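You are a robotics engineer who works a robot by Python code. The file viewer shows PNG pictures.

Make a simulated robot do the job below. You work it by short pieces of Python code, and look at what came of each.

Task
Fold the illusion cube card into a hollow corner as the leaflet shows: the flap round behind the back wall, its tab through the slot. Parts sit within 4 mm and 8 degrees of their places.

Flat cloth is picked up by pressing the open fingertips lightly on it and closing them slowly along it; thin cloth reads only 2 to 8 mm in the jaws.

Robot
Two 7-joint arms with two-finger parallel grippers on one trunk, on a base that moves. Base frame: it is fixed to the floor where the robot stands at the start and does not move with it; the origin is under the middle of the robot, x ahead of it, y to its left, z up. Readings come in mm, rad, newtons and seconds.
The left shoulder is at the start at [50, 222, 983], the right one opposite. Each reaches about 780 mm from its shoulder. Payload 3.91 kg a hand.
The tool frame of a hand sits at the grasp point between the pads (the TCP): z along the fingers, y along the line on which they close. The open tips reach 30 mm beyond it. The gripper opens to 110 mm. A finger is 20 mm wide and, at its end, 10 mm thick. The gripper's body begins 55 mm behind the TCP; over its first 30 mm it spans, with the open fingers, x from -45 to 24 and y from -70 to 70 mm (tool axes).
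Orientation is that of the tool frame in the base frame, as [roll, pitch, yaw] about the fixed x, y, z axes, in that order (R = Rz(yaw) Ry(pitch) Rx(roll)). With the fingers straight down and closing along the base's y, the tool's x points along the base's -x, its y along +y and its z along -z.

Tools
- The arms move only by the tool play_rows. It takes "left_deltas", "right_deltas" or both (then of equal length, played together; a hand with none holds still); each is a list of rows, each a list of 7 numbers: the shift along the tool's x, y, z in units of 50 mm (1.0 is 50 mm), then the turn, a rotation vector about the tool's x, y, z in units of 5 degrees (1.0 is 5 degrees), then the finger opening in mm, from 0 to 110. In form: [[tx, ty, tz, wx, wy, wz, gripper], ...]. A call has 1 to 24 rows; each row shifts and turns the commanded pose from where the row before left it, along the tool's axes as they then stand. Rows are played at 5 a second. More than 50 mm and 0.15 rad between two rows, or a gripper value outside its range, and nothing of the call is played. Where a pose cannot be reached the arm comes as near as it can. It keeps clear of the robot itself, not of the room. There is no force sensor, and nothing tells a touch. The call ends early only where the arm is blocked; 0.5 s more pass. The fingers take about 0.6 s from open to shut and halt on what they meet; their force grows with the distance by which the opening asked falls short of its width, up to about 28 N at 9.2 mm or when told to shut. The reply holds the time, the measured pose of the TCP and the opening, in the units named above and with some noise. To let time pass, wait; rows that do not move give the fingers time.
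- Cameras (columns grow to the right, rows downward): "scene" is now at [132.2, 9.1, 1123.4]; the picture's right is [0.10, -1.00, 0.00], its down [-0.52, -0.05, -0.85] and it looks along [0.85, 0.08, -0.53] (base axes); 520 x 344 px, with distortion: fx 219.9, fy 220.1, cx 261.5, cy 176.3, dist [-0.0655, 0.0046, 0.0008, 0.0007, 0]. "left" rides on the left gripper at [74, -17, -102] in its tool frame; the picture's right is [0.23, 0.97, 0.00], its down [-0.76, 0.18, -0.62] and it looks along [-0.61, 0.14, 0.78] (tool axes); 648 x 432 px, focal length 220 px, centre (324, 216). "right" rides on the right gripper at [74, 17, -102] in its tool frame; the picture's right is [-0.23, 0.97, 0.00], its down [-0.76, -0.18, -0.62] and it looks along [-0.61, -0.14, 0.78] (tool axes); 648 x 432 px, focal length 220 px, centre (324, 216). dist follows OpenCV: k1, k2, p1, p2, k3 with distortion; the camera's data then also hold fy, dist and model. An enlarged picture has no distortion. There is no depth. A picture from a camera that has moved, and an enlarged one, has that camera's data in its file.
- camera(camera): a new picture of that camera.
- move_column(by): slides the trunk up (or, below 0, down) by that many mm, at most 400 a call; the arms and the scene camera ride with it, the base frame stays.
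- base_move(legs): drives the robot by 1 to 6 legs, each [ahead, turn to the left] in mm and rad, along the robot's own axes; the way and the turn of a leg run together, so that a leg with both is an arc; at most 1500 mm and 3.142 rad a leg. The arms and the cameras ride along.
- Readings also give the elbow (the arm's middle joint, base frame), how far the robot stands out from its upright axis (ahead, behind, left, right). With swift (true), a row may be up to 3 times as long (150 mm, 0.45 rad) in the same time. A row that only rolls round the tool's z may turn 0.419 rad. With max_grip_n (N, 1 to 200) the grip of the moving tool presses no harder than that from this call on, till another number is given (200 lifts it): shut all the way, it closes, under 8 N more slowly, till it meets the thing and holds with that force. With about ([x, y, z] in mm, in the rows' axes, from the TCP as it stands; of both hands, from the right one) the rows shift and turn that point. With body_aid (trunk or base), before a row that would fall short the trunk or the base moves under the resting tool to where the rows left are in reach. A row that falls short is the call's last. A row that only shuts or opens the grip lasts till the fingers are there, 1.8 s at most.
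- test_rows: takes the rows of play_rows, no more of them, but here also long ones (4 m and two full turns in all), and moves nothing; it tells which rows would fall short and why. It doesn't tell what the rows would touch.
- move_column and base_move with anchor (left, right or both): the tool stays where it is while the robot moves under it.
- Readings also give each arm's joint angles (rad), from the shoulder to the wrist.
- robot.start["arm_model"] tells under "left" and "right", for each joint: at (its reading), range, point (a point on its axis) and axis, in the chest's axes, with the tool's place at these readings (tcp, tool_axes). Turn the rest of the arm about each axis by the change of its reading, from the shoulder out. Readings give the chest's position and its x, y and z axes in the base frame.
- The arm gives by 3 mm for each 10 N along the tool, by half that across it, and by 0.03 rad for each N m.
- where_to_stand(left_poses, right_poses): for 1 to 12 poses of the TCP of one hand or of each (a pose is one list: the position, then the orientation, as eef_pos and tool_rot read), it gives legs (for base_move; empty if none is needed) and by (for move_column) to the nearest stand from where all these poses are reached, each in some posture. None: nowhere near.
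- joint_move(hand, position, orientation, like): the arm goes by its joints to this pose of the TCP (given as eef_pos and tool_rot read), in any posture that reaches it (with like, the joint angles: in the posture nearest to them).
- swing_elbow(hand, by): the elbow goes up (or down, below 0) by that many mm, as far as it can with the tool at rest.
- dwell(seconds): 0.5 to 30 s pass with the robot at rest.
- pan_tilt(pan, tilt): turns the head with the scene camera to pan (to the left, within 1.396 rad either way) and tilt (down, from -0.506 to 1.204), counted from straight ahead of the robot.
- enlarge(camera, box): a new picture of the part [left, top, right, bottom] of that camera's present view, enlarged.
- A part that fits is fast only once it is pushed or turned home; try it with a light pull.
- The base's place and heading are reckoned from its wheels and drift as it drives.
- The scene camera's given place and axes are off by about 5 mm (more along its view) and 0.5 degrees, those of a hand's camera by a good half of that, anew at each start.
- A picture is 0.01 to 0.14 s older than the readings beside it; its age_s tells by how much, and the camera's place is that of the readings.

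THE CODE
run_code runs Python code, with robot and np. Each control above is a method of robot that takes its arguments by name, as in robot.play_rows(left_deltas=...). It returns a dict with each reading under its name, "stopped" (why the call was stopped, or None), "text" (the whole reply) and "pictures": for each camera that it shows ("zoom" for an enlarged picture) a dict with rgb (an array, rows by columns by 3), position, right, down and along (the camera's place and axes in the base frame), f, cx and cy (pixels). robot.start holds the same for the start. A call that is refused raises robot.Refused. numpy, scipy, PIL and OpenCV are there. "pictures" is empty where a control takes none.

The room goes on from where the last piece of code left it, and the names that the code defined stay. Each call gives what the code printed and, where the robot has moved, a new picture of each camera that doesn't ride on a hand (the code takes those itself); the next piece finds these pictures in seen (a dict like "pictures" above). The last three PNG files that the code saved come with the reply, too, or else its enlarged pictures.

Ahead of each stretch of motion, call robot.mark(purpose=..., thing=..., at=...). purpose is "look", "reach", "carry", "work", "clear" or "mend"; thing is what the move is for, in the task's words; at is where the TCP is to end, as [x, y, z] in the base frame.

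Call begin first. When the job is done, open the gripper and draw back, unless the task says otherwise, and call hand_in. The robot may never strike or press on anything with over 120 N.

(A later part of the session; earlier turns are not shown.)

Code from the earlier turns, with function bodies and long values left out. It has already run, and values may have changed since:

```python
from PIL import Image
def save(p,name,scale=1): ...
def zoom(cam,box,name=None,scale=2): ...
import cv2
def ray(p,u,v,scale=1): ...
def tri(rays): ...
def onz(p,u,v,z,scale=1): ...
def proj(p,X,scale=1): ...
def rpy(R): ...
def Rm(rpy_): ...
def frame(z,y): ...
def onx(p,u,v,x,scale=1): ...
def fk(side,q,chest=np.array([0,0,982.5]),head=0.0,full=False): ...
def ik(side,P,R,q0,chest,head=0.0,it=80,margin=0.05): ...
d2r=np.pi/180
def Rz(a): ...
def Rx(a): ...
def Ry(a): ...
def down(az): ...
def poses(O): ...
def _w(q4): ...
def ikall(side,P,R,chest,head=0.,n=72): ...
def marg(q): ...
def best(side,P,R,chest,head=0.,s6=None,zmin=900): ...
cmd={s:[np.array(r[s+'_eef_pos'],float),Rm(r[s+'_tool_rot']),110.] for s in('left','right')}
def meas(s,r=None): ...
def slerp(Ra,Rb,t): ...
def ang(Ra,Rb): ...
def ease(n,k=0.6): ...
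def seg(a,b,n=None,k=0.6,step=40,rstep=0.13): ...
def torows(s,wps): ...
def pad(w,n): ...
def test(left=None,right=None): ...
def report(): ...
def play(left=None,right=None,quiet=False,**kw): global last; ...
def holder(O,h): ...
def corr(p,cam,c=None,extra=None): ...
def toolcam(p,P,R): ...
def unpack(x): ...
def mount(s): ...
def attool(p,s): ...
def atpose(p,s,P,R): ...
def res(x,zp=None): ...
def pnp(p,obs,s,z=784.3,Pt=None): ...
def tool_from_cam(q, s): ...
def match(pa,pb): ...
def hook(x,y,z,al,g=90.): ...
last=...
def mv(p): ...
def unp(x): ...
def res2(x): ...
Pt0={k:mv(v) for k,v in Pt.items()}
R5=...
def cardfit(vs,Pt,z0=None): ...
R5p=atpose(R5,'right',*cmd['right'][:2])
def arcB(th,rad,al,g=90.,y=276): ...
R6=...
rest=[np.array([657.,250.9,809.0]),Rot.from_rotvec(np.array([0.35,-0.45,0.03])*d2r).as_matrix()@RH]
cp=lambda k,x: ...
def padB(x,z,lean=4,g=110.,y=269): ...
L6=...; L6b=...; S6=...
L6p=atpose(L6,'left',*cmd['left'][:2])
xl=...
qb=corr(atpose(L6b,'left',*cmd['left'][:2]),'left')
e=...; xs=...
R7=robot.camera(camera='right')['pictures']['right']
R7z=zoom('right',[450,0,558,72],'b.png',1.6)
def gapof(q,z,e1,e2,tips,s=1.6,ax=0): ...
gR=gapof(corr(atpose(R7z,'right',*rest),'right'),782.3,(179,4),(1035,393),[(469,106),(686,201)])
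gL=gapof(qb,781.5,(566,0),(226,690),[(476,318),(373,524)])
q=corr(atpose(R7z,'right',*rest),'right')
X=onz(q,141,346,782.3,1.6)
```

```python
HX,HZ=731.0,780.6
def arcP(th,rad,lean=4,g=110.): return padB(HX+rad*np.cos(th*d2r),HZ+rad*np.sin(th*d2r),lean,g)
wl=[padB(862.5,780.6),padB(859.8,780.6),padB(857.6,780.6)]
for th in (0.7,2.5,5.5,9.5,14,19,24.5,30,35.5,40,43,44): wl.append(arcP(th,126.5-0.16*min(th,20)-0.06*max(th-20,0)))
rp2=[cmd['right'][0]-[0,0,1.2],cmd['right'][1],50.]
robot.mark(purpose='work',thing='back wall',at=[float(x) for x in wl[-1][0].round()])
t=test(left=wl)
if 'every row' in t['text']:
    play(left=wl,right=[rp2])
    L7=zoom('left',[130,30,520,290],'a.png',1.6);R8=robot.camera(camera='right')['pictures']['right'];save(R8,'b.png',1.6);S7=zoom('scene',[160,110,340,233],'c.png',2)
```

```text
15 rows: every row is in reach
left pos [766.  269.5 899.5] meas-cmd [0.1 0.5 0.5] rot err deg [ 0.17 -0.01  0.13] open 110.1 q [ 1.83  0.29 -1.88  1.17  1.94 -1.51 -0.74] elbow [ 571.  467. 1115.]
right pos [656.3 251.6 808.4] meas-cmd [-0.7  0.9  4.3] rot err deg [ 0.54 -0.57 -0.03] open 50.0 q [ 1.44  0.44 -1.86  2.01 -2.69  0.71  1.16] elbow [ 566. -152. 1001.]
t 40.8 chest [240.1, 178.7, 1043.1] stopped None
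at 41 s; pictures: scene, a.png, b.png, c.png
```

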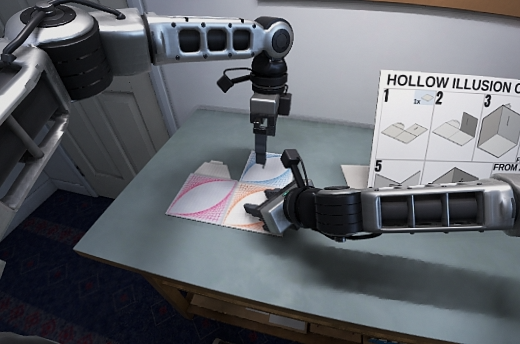

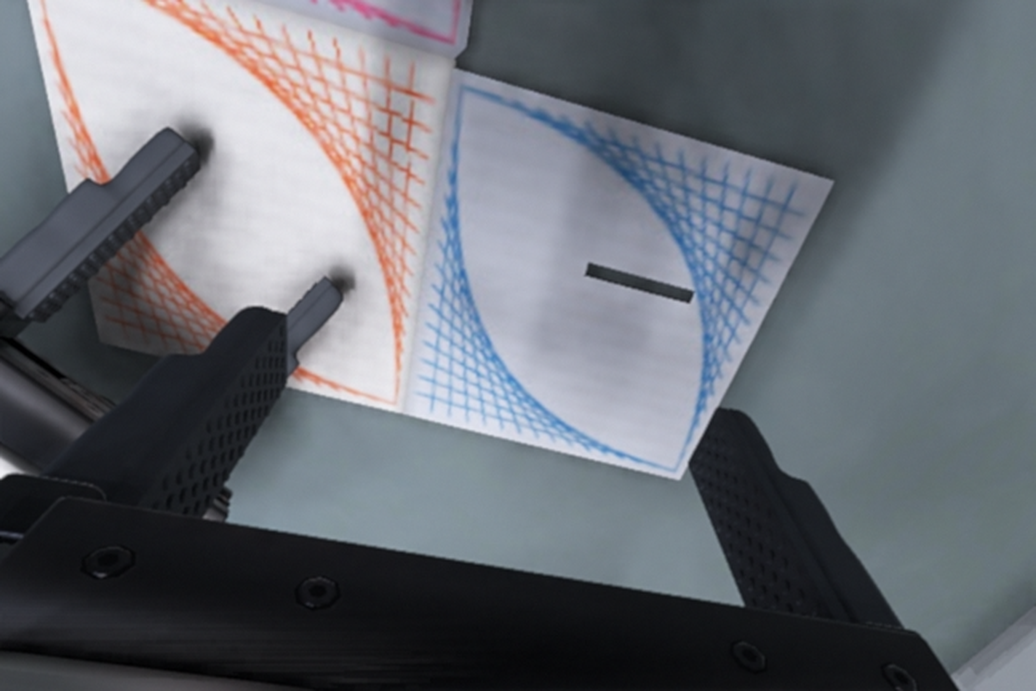

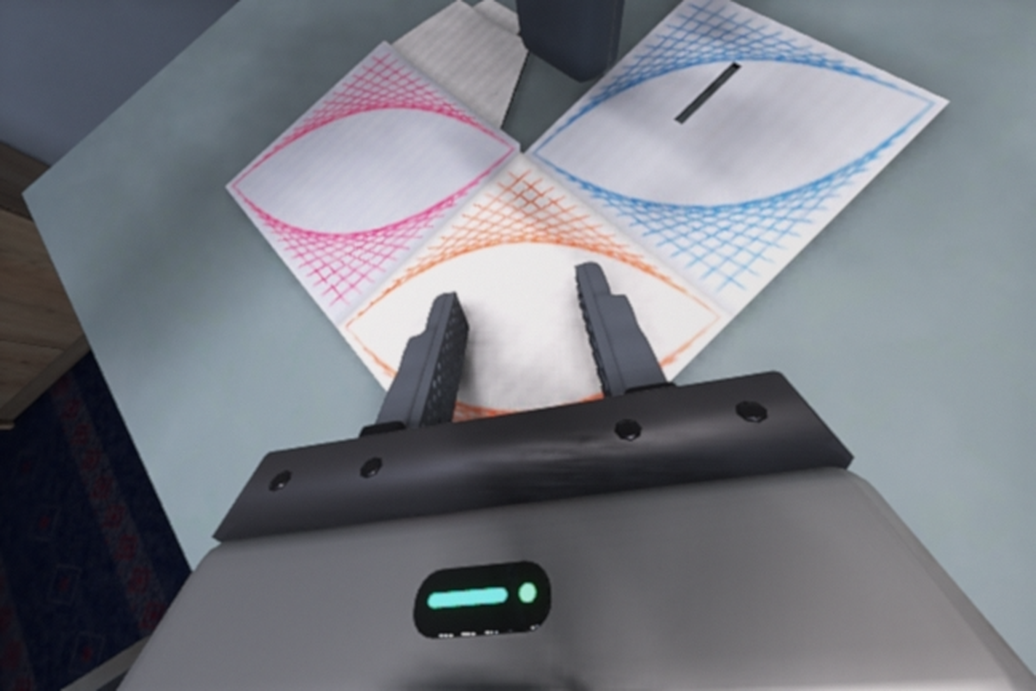

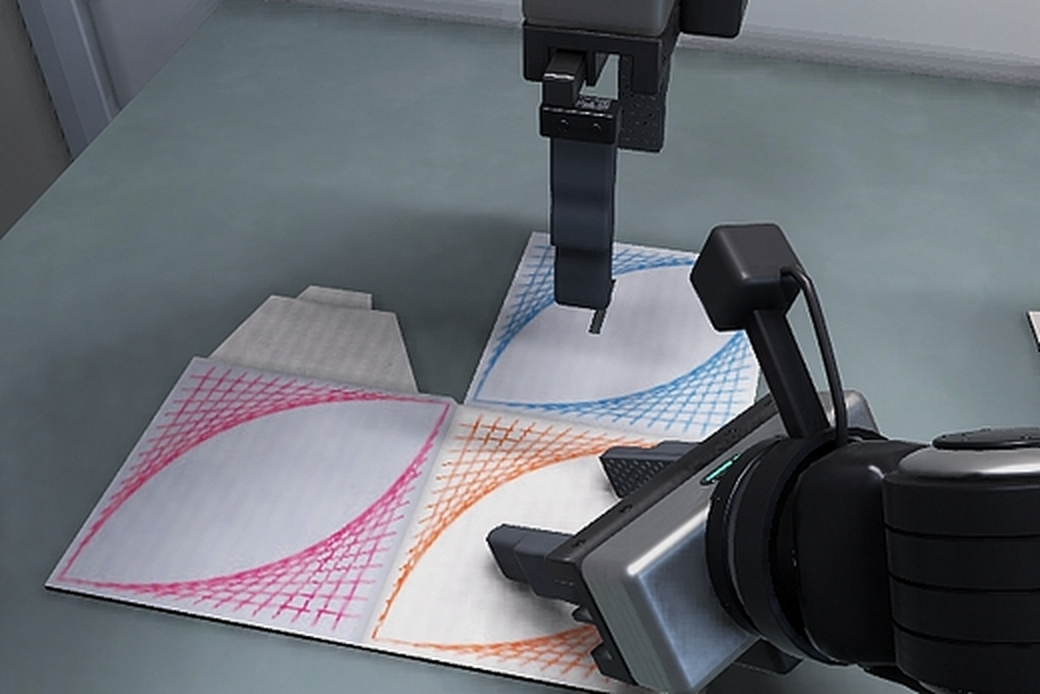

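```python
S8=zoom('scene',[168,132,303,222],'a.png',2)
R8z=zoom('right',[100,0,600,330]);R8e=zoom('right',[490,20,610,130],'b.png',1.6)
def planar_dev(pa,pb,cam_a,cam_b,z=783.):
    ua,ub=match(pa,pb)
    Xa=np.array([onz(cam_a,*u,z,2) for u in ua]);Xb=np.array([onz(cam_b,*u,z,2) for u in ub]);return Xa,Xb,ua,ub
ca=corr(R5p,'right');cb=corr(atpose(R8z,'right',*rest),'right')
for nm,pb in(('R6',R6),('R8',R8z)):
    Xa,Xb,ua,ub=planar_dev(R5,pb,ca,cb)
    ok=np.linalg.norm(Xa-Xb,axis=1)<12
    fl=ok&(Xa[:,0]<730)&(Xa[:,0]>605)&(Xa[:,1]>205)&(Xa[:,1]<460)
    H,inl=cv2.findHomography(Xa[fl,:2],ub[fl],cv2.RANSAC,1.0)
    bk=ok&(Xa[:,0]>735)&(Xa[:,1]<328)&(Xa[:,1]>205)&(Xa[:,0]<862)
    pr=cv2.perspectiveTransform(Xa[bk,None,:2],H)[:,0]
    dz=[]
    for X,p_,u in zip(Xa[bk],pr,ub[bk]):
        j=(proj(cb,X+[0,0,1],2)-proj(cb,X,2))[0];dz.append((u-p_)@j/(j@j))
    dz=np.array(dz);xx=Xa[bk,0]
    print(nm,fl.sum(),inl.sum(),bk.sum(),[(lo,round(float(np.median(dz[(xx>lo)&(xx<lo+25)])),2)) for lo in (735,760,785,810,835)],'shift',np.median((Xb-Xa)[fl],0))
```

```text
R6 783 658 349 [(735, 0.15), (760, 0.39), (785, 0.59), (810, 0.68), (835, 0.79)] shift [-2.32891533 -1.22578468  0.        ]
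R8 563 451 269 [(735, 0.11), (760, 0.2), (785, 0.23), (810, 0.24), (835, 0.28)] shift [-5.66045278 -1.66811067  0.        ]
at 41 s; pictures: a.png, b.png
```

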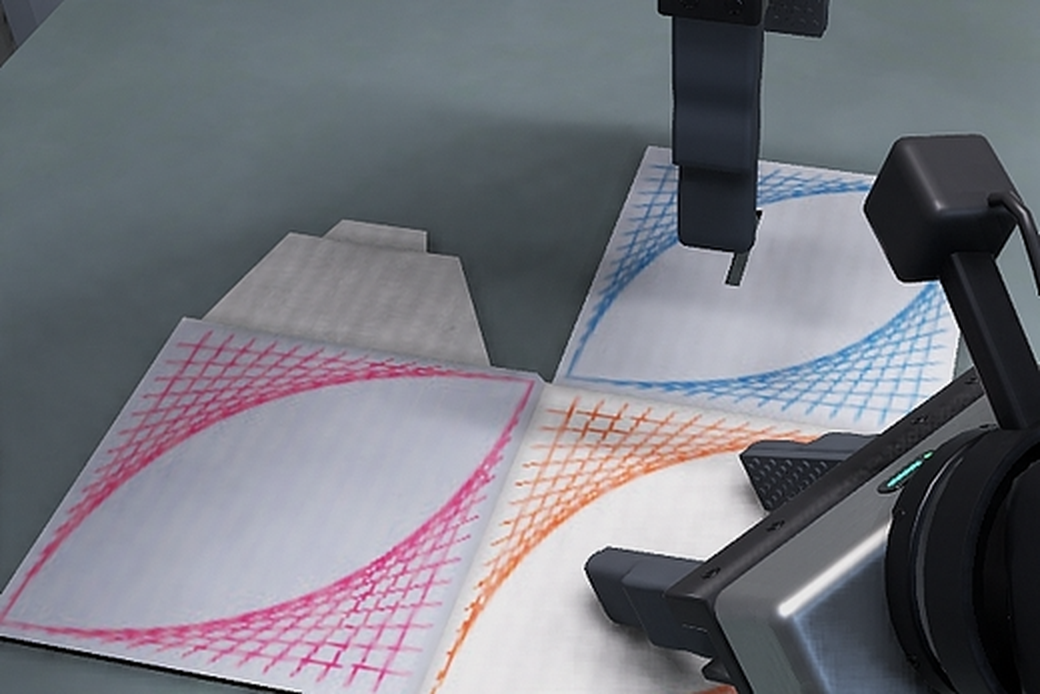

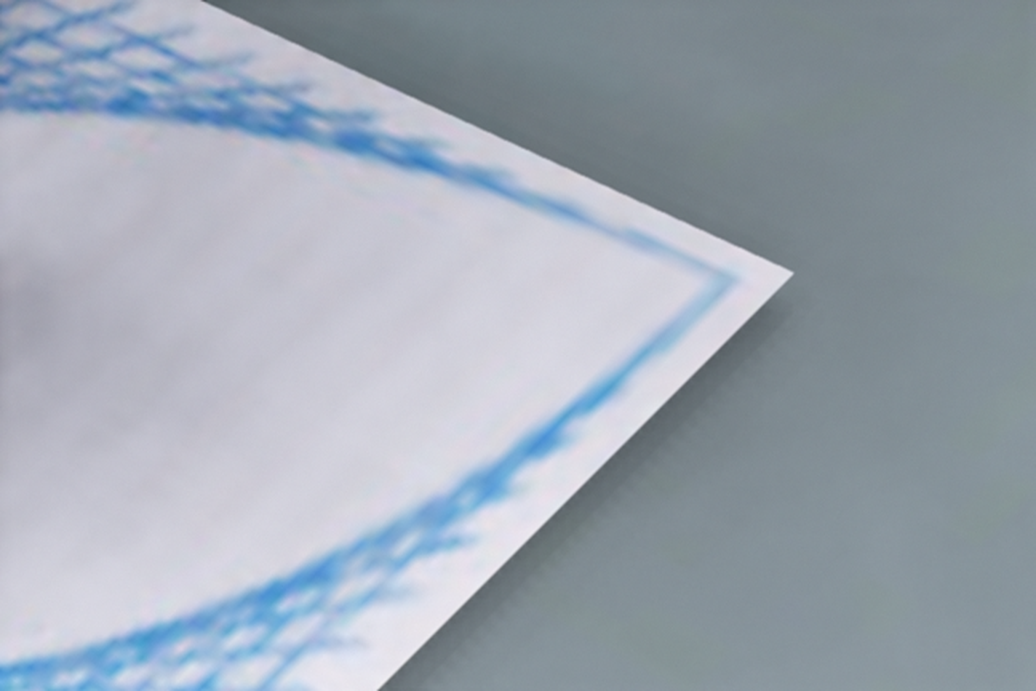

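```python
tg=padB(859.3,779.9,3.5,98.);mid=padB(862,800,3.5,98.)
wl=seg(cmd['left'],mid,n=5,k=0.4)+seg(mid,tg,n=3,k=0.7)
robot.mark(purpose='mend',thing='far edge of the back wall',at=[float(x) for x in tg[0].round()])
play(left=wl)
L8=zoom('left',[340,145,448,217],'a.png',1.6);R9=zoom('right',[450,0,558,72],'b.png',1.6)
```

```text
left pos [811.2 267.8 813.5] meas-cmd [-1.  -1.2  0.7] rot err deg [-0.06  0.09  0.01] open 98.0 q [ 1.63  0.14 -1.92  0.83  1.89 -1.42 -0.93] elbow [ 588.  425. 1057.]
right pos [656.3 251.5 808.4] meas-cmd [-0.7  0.8  4.3] rot err deg [ 0.54 -0.57 -0.03] open 50.0 q [ 1.44  0.44 -1.86  2.   -2.69  0.71  1.16] elbow [ 566. -151. 1000.]
t 42.8 chest [240.8, 179.1, 1044.1] stopped None
at 43 s; pictures: scene, a.png, b.png
```

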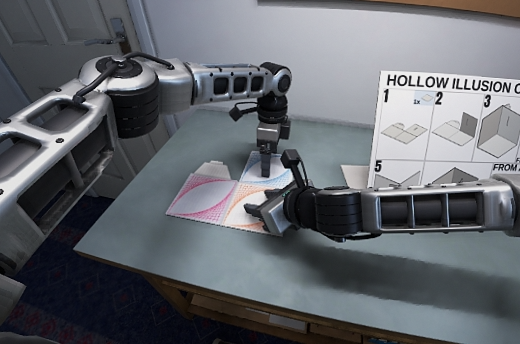

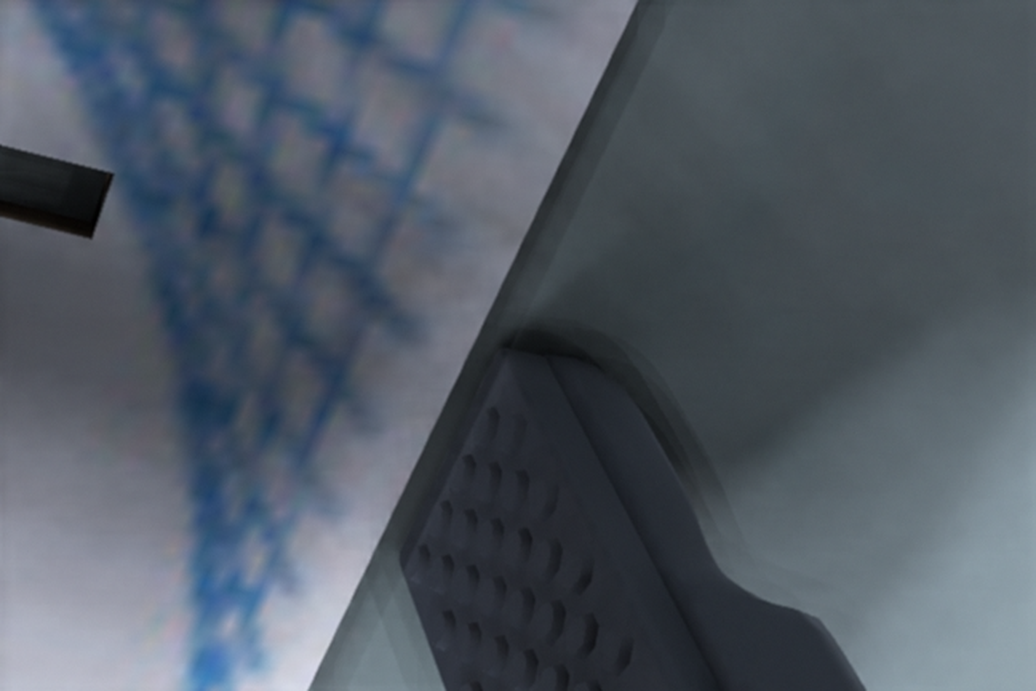

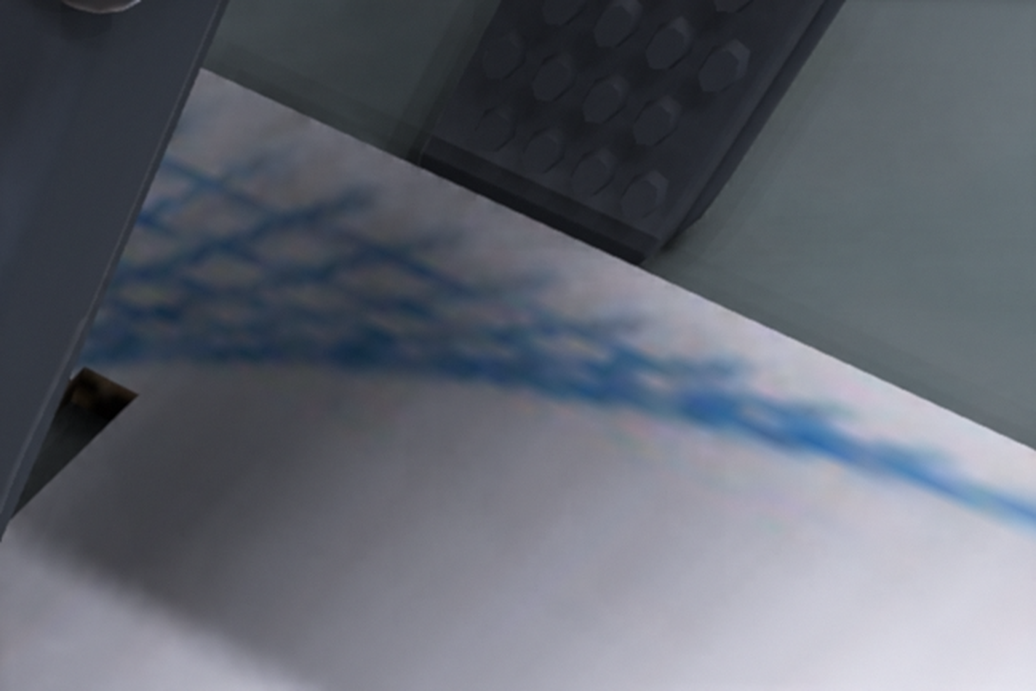

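```python
gR=gapof(corr(atpose(R9,'right',*rest),'right'),782.3,(201,68),(1035,450),[(417,175),(634,270)])
qb=corr(atpose(L8,'left',*cmd['left'][:2]),'left')
gL=gapof(qb,781.5,(638,0),(308,690),[(503,346),(400,562)])
print(gR,gL);print('gap, overlap',np.linalg.solve([[1,-gR[1]],[1,-gL[1]]],[gR[0],gL[0]]))
# thickness from the near edge in the scene camera
T=zoom('scene',[160,198,210,231],'a.png',2)
```

```text
[-0.47363889  1.36136181] [2.18499662 0.4115043 ]
gap, overlap [3.33679036 2.79898349]
at 43 s; pictures: a.png
```

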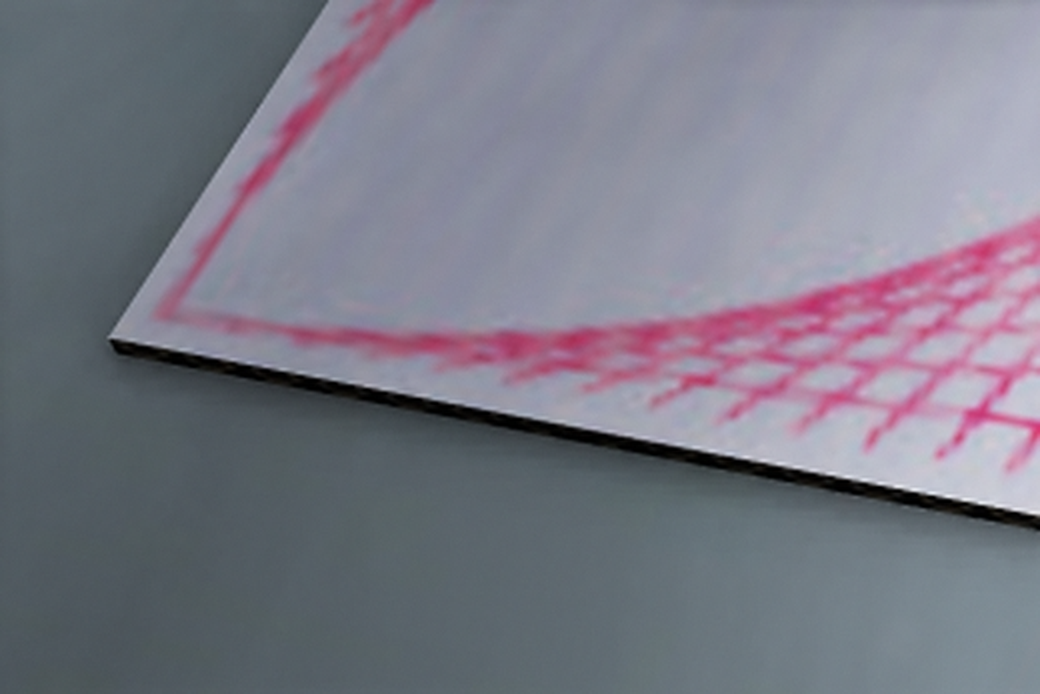

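```python
a=cmd['left']
robot.mark(purpose='work',thing='back wall',at=[float(x) for x in a[0].round()])
play(left=[[a[0],a[1],0.]],max_grip_n=3)
print(last['text'][-300:])
L9=zoom('left',[340,145,448,217],'a.png',1.6);R10=zoom('right',[450,0,558,72],'b.png',1.6)
```

```text
left pos [811.1 268.5 813.9] meas-cmd [-1.1 -0.5  1.1] rot err deg [-0.17 -0.09  0.01] open 46.5 q [ 1.63  0.14 -1.91  0.83  1.88 -1.42 -0.92] elbow [ 584.  428. 1054.]
right pos [656.3 251.7 808.4] meas-cmd [-0.7  1.   4.3] rot err deg [ 0.54 -0.57 -0.03] open 50.0 q [ 1.44  0.44 -1.86  2.01 -2.69  0.71  1.16] elbow [ 566. -151. 1000.]
t 47.9 chest [241.1, 179.2, 1044.0] stopped None
[2.094, -4.014]
trunk travel left (down, up): [-285.0, 198.0]
robot x, y, heading: [240.3, 175.6, 0.003]
stands out: [634.0, 293.0, 318.0, 392.0]
chest position: [241.1, 179.2, 1044.0]
chest axes: [[1.0, 0.0016, 0.0004], [-0.0016, 1.0, 0.0001], [-0.0004, -0.0001, 1.0]]
head pan, tilt: [0.206, 0.761]
at 48 s; pictures: scene, a.png, b.png
```

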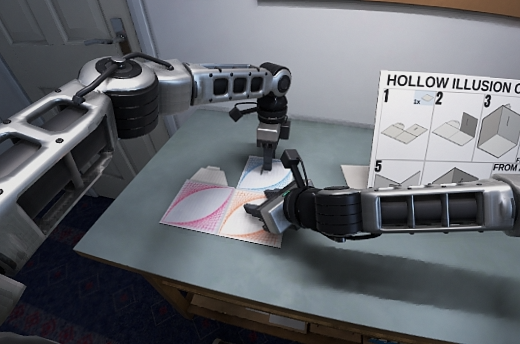

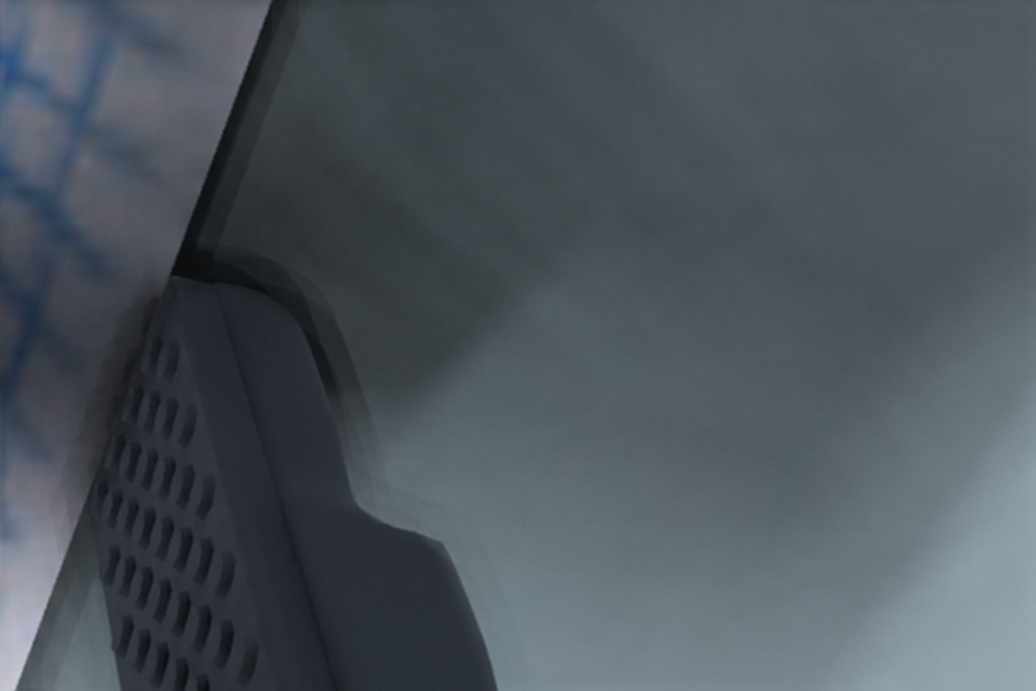

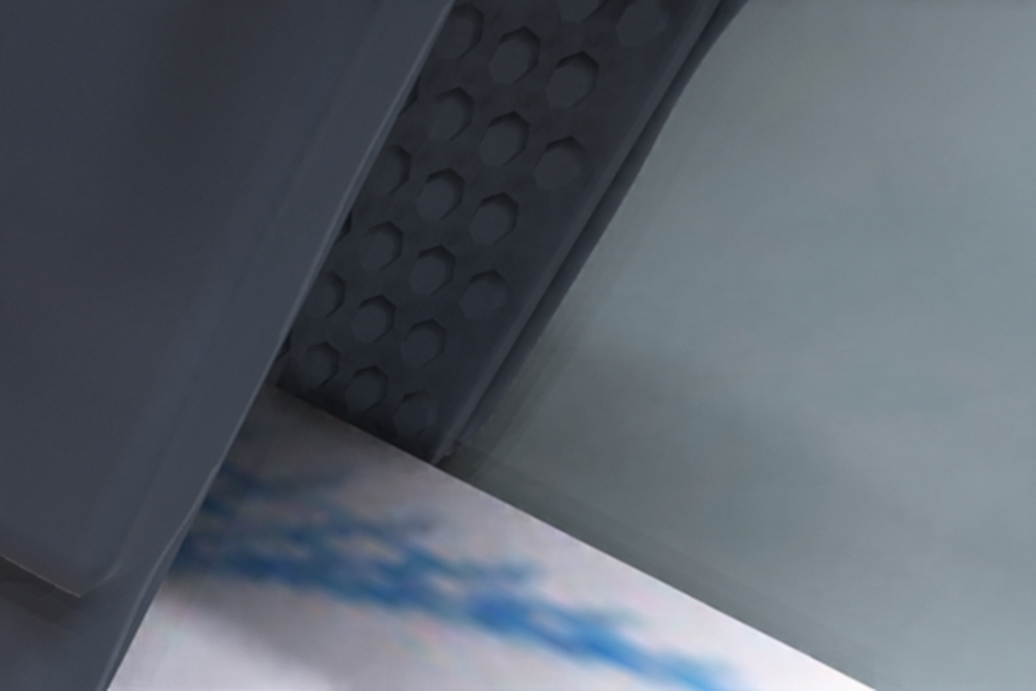

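```python
S9=zoom('scene',[235,185,295,235],'a.png',2)
R11=zoom('right',[230,120,430,260],'b.png',1.6)
S10=zoom('scene',[220,140,370,270],'c.png',2)
```

```text
at 51 s; pictures: a.png, b.png, c.png
```

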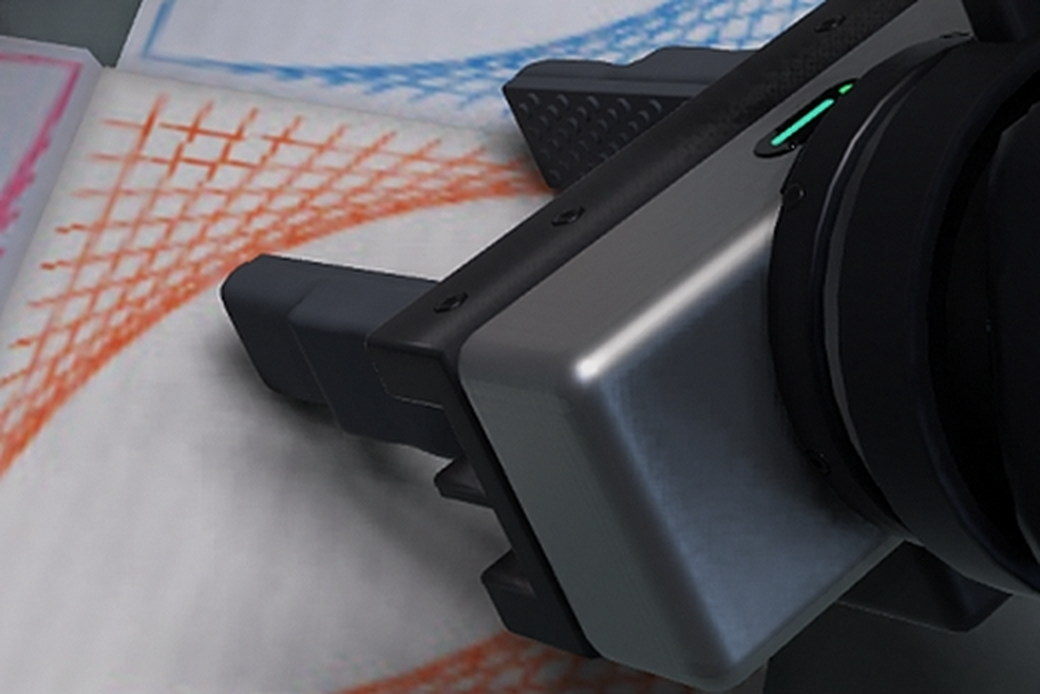

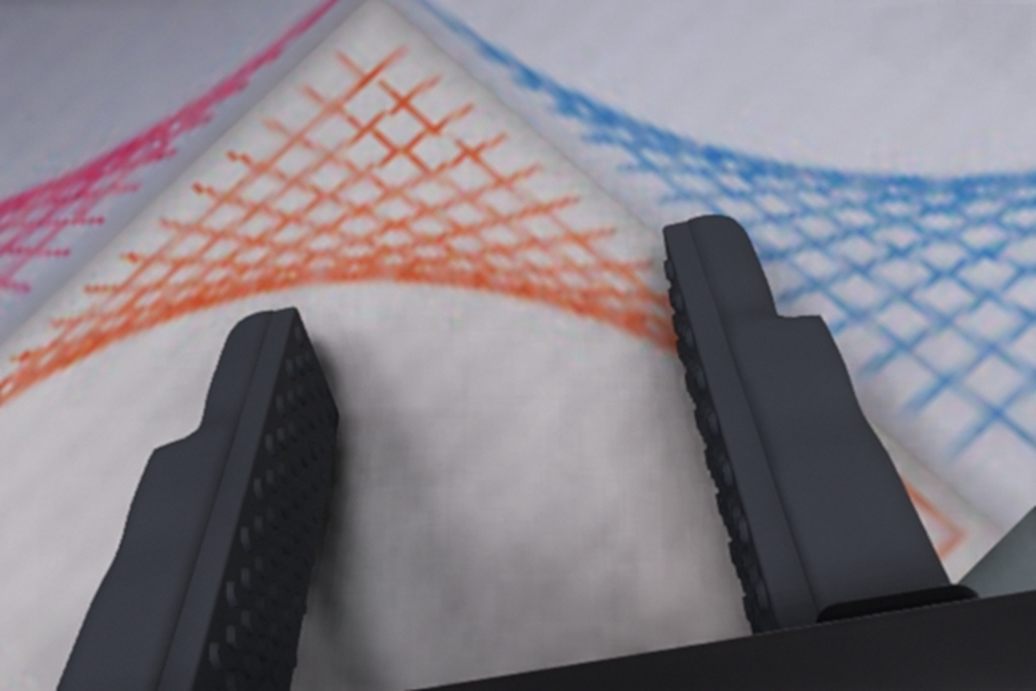

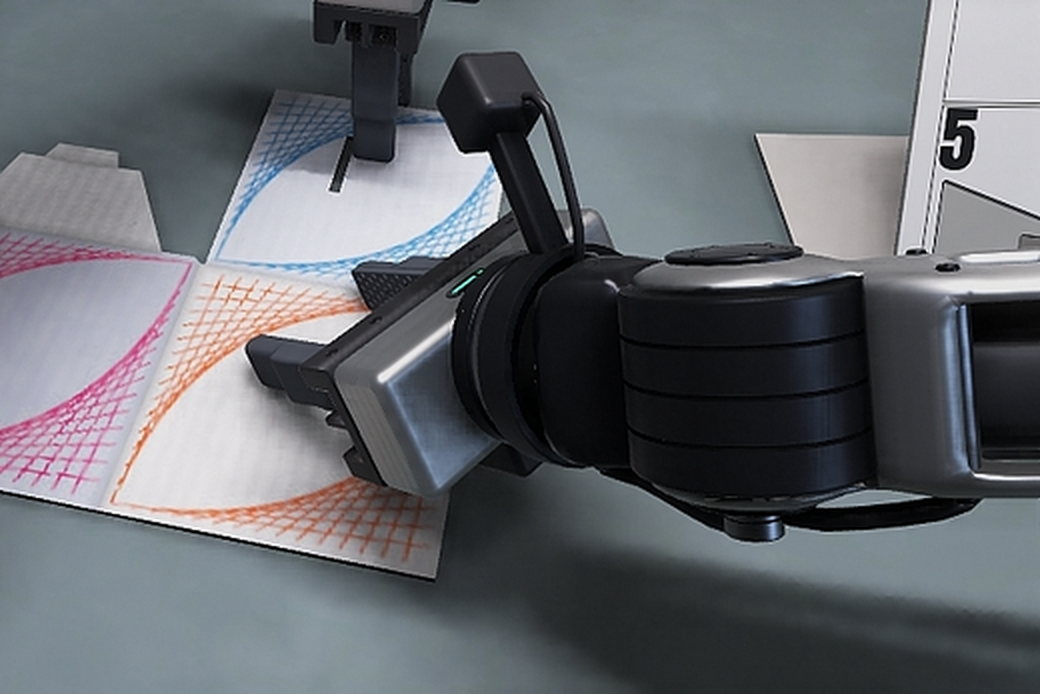

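```python
a=cmd['left']
robot.mark(purpose='mend',thing='back wall',at=[float(x) for x in a[0].round()])
play(left=[[a[0],a[1],50.]],max_grip_n=200)
S9=zoom('scene',[235,185,295,235],'a.png',2)
R11=zoom('right',[230,120,430,260],'b.png',1.6)
L10=robot.camera(camera='left')['pictures']['left'];save(L10,'c.png',1.6)
```

```text
left pos [811.6 267.5 811.9] meas-cmd [-0.6 -1.5 -0.9] rot err deg [ 0.11  0.09 -0.1 ] open 50.2 q [ 1.63  0.14 -1.91  0.83  1.88 -1.42 -0.92] elbow [ 586.  424. 1055.]
right pos [656.2 251.6 808.4] meas-cmd [-0.8  0.9  4.3] rot err deg [ 0.54 -0.57 -0.03] open 50.0 q [ 1.44  0.44 -1.86  2.01 -2.69  0.71  1.16] elbow [ 566. -151. 1000.]
t 51.7 chest [240.8, 179.2, 1044.0] stopped None
at 52 s; pictures: scene, a.png, b.png, c.png
```

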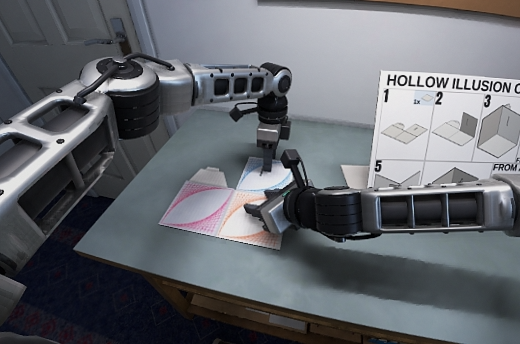

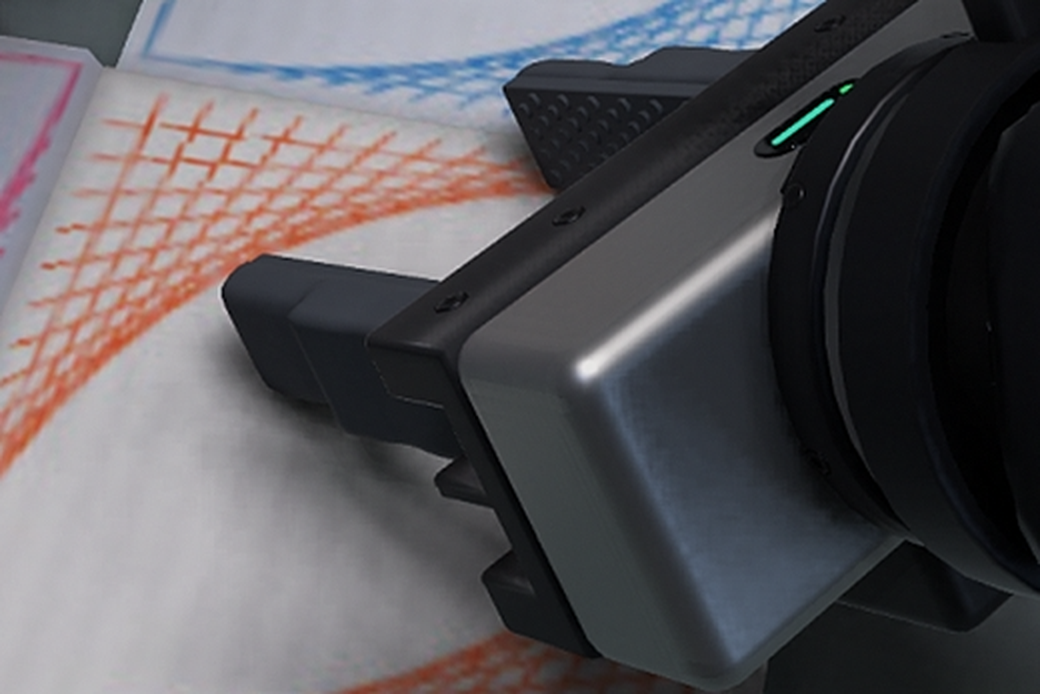

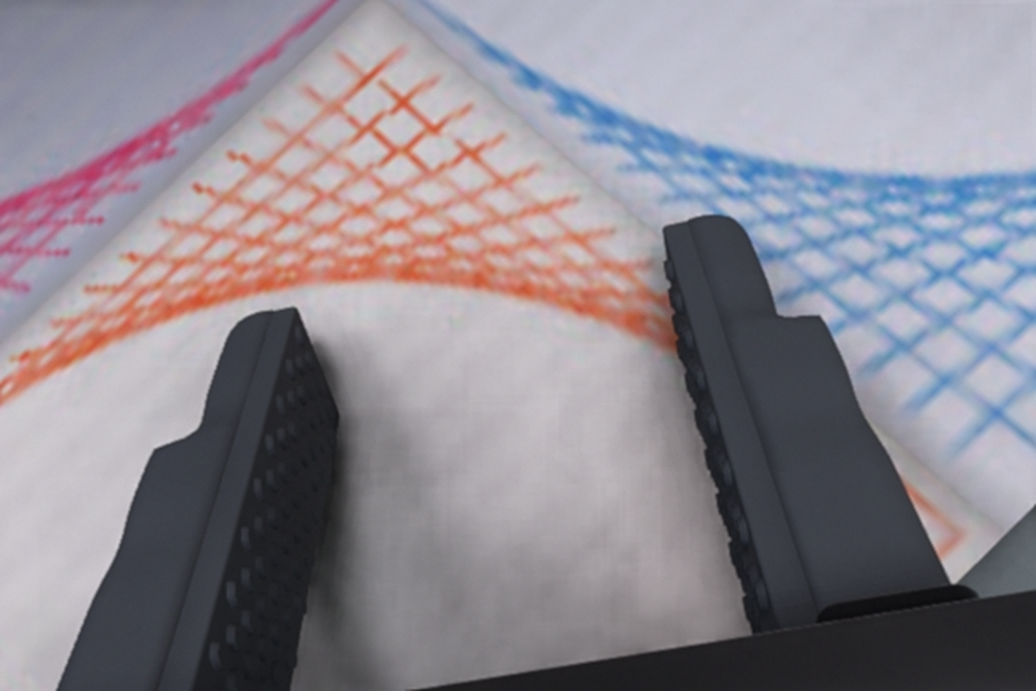

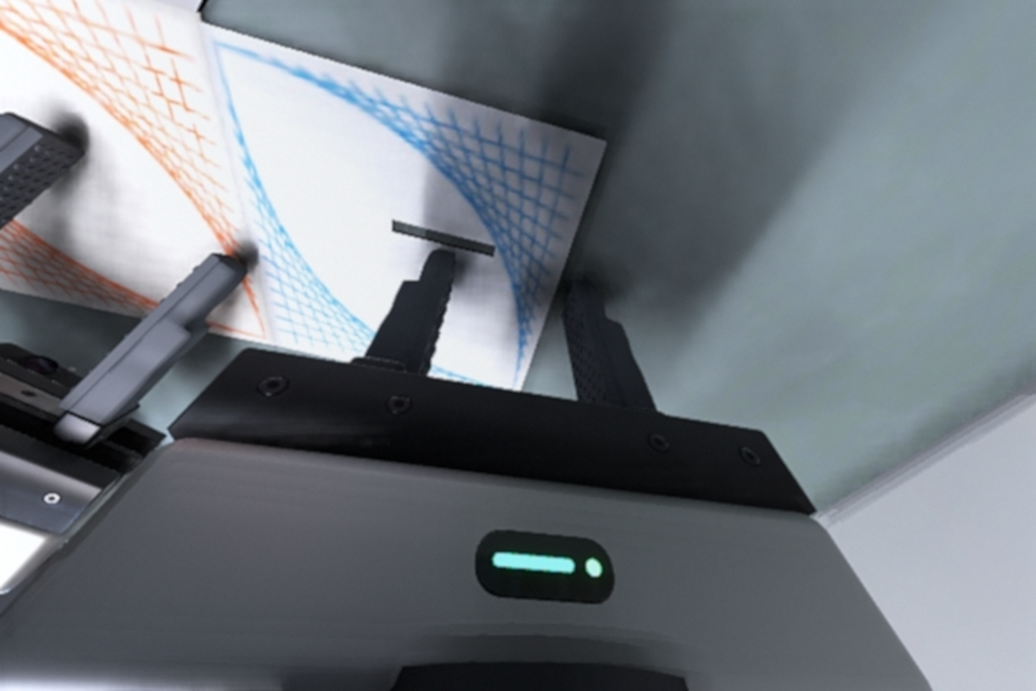

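```python
cS=corr(S9,'scene');cR=corr(atpose(R11,'right',*rest),'right')
def rect(p,cam,z,x0,y0,w,h,k=6):
    gx,gy=np.meshgrid(np.arange(w*k)/k,np.arange(h*k)/k)
    X=np.stack([x0+h-gy.ravel(),y0+w-gx.ravel(),np.full(gx.size,z)],1);uv=proj(cam,X).astype(np.float32)
    return {'rgb':cv2.remap(p['rgb'],uv[:,0].reshape(gx.shape),uv[:,1].reshape(gx.shape),cv2.INTER_CUBIC)},lambda u:np.c_[x0+h-u[:,1]/k,y0+w-u[:,0]/k]
A,f=rect(S9,cS,783,620,230,120,110,4);B,_=rect(R11,cR,783,620,230,120,110,4)
ua,ub=match(A,B);Xa,Xb=f((ua+.5)/2-.5),f((ub+.5)/2-.5)
M,inl=cv2.estimateAffinePartial2D(Xa,Xb,ransacReprojThreshold=0.4);print(len(Xa),inl.sum(),M)
for n,us,ur,hexp in(('R top',(503,87),(664,227),15.1),('L top',(262,254),(295,307),15.1)):
    a=onz(cS,*us,783,2);b=onz(cR,*ur,783,1.6);da=(a-cS['position']);db=(b-cR['position']);ta=da[:2]/-da[2];tb=db[:2]/-db[2]
    a2=M@np.r_[a[:2],1];dv=ta-tb;h=(a2-b[:2])@dv/(dv@dv);print(n,'height',h,'resid',a2-b[:2]-h*dv,'expected if touching',hexp)
Image.fromarray(np.hstack([A['rgb'],B['rgb']])).save('a.png')
L10z=zoom('left',[0,40,180,300],'b.png',1.6)
```

```text
397 315 [[ 9.97333775e-01  1.26694331e-03  1.89997386e+00]
 [-1.26694331e-03  9.97333775e-01  1.11911827e+00]]
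R top height 15.444092233678418 resid [-0.06202476 -0.19717917] expected if touching 15.1
L top height 15.621223256844258 resid [-0.05999872 -0.14439569] expected if touching 15.1
at 52 s; pictures: a.png, b.png
```

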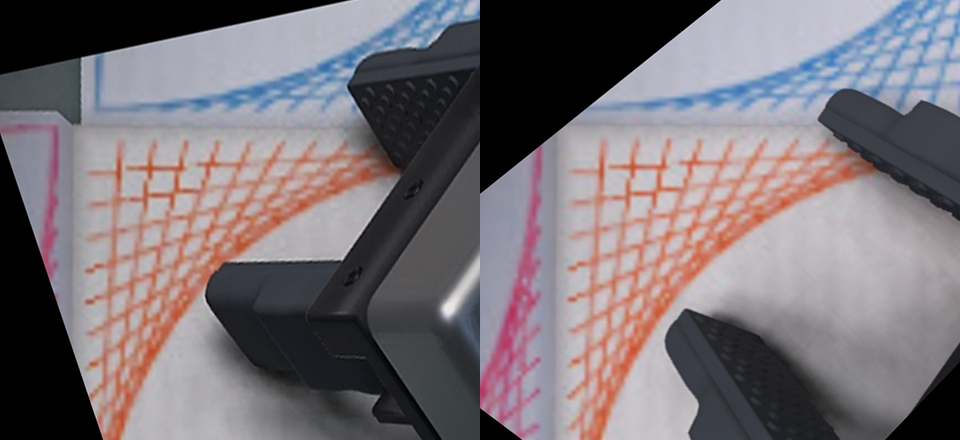

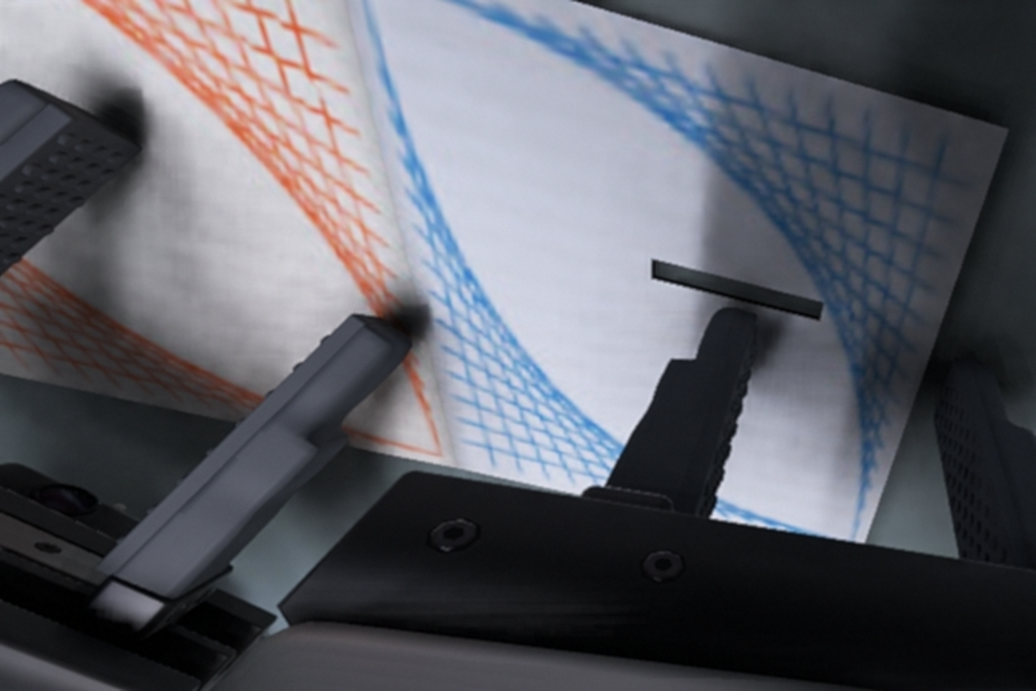

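```python
H1=zoom('scene',[215,65,325,180],'a.png',2)
Pl,Rl=cmd['left'][:2];c=corr(H1,'scene')
im=cv2.resize(H1['rgb'],None,fx=2,fy=2,interpolation=cv2.INTER_CUBIC).copy()
# the table plane as it lies in the right hand's tool frame, drawn on the left hand
for y,col in((-25,(255,0,0)),(25,(255,255,0))):
    pts=[Pl+Rl@np.array([x,y,30+( x+10)*np.tan(52*d2r)+3/np.cos(52*d2r)]) for x in(-10,-130)]
    uv=proj(c,pts,2).astype(int);cv2.line(im,tuple(uv[0]),tuple(uv[1]),col,1)
Image.fromarray(im).save('b.png')
H2=zoom('scene',[275,205,325,240],'c.png',2)
```

```text
at 52 s; pictures: a.png, b.png, c.png
```

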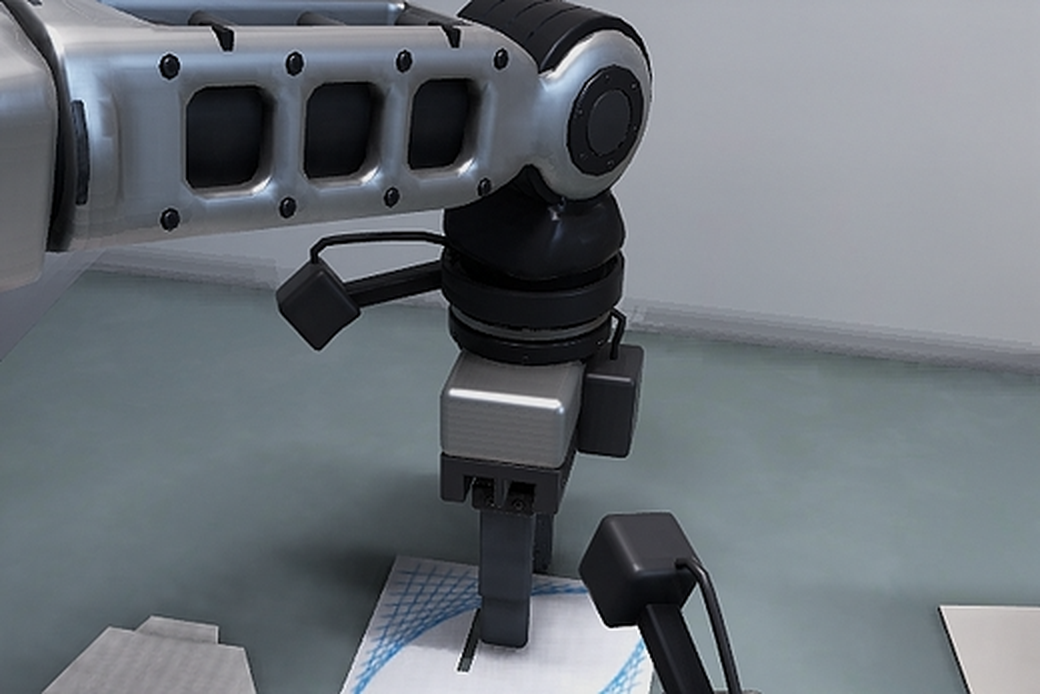

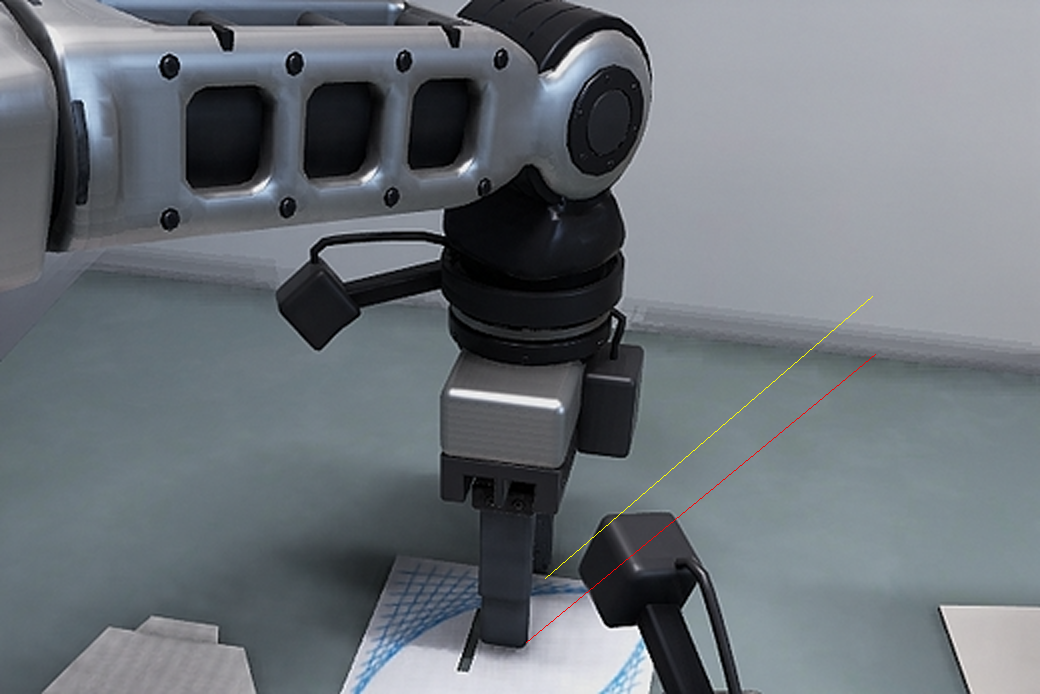

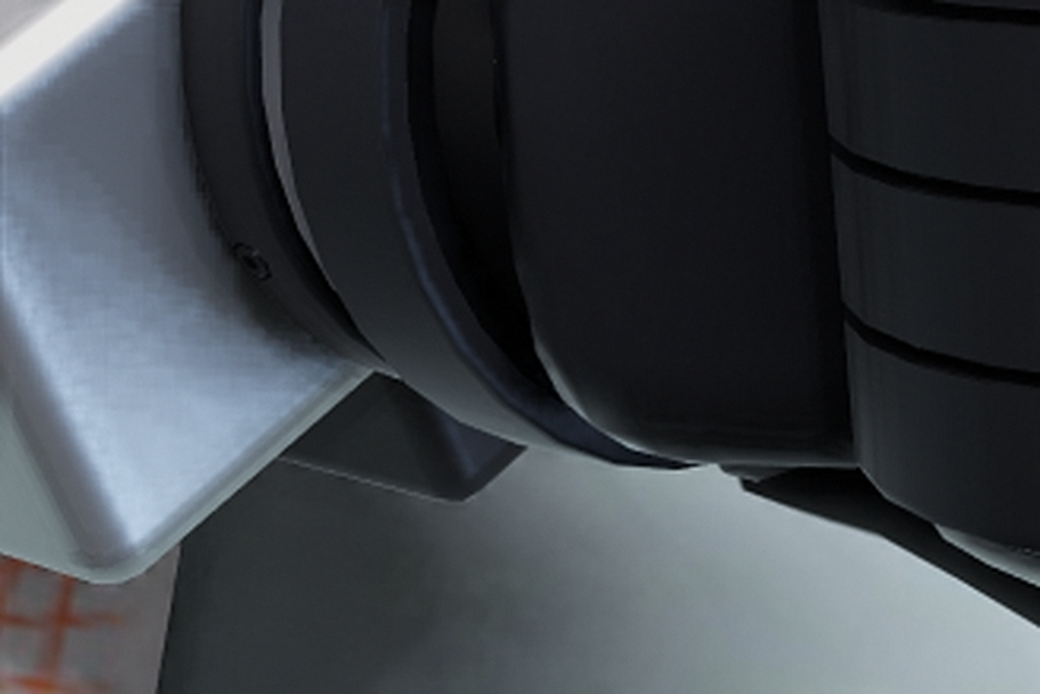

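```python
a=cmd['left'];tg=padB(835.3,779.8,3.5,104.)
wl=[[a[0]+[0,0,.6],a[1],80.],[a[0]+[-4,0,1],a[1],104.]];wl+=seg(wl[-1],tg,n=4,k=0.8)
robot.mark(purpose='mend',thing='far edge of the back wall',at=[float(x) for x in tg[0].round()])
play(left=wl)
La_=zoom('left',[340,145,448,217],'a.png',1.6);Ra_=zoom('right',[100,0,600,330]);Sa_=zoom('scene',[160,140,300,233])
robot.mark(purpose='work',thing='back wall',at=[float(x) for x in tg[0].round()])
play(left=[[tg[0],tg[1],94.]])
Lb_=zoom('left',[340,145,448,217],'b.png',1.6);Rb_=zoom('right',[100,0,600,330]);Sb_=zoom('scene',[160,140,300,233])
def shift(pa,pb,cam,box,z=783.):
    ua,ub=match(pa,pb)
    Xa=np.array([onz(cam,*u,z,2) for u in ua]);Xb=np.array([onz(cam,*u,z,2) for u in ub])
    on=(Xa[:,0]>box[0])&(Xa[:,0]<box[1])&(Xa[:,1]>box[2])&(Xa[:,1]<box[3]);return on.sum(),np.median((Xb-Xa)[on],0).round(2)
print('card in scene',shift(Sa_,Sb_,corr(Sa_,'scene'),(580,700,335,455)),'card in right cam',shift(Ra_,Rb_,corr(atpose(Ra_,'right',*rest),'right'),(580,700,335,455)))
```

```text
left pos [785.1 269.6 814. ] meas-cmd [-0.1  0.6  1.1] rot err deg [ 0.11 -0.2   0.07] open 104.0 q [ 1.67  0.23 -1.94  1.06  1.87 -1.37 -0.8 ] elbow [ 585.  451. 1071.]
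right pos [656.3 251.6 808.4] meas-cmd [-0.7  0.9  4.3] rot err deg [ 0.54 -0.57 -0.03] open 50.0 q [ 1.44  0.44 -1.86  2.   -2.69  0.71  1.16] elbow [ 566. -151. 1000.]
t 53.4 chest [239.1, 180.2, 1044.8] stopped None
left pos [784.8 269.3 813.6] meas-cmd [-0.4  0.3  0.7] rot err deg [-0.   -0.2  -0.05] open 93.6 q [ 1.67  0.23 -1.94  1.06  1.87 -1.36 -0.8 ] elbow [ 585.  451. 1071.]
right pos [656.2 251.5 808.4] meas-cmd [-0.8  0.8  4.3] rot err deg [ 0.54 -0.57 -0.03] open 50.0 q [ 1.44  0.44 -1.86  2.   -2.69  0.71  1.16] elbow [ 566. -151. 1000.]
t 54.2 chest [238.8, 180.1, 1044.8] stopped None
card in scene (np.int64(860), array([0.07, 0.03, 0.  ])) card in right cam (np.int64(410), array([0.06, 0.05, 0.  ]))
at 54 s; pictures: scene, a.png, b.png
```

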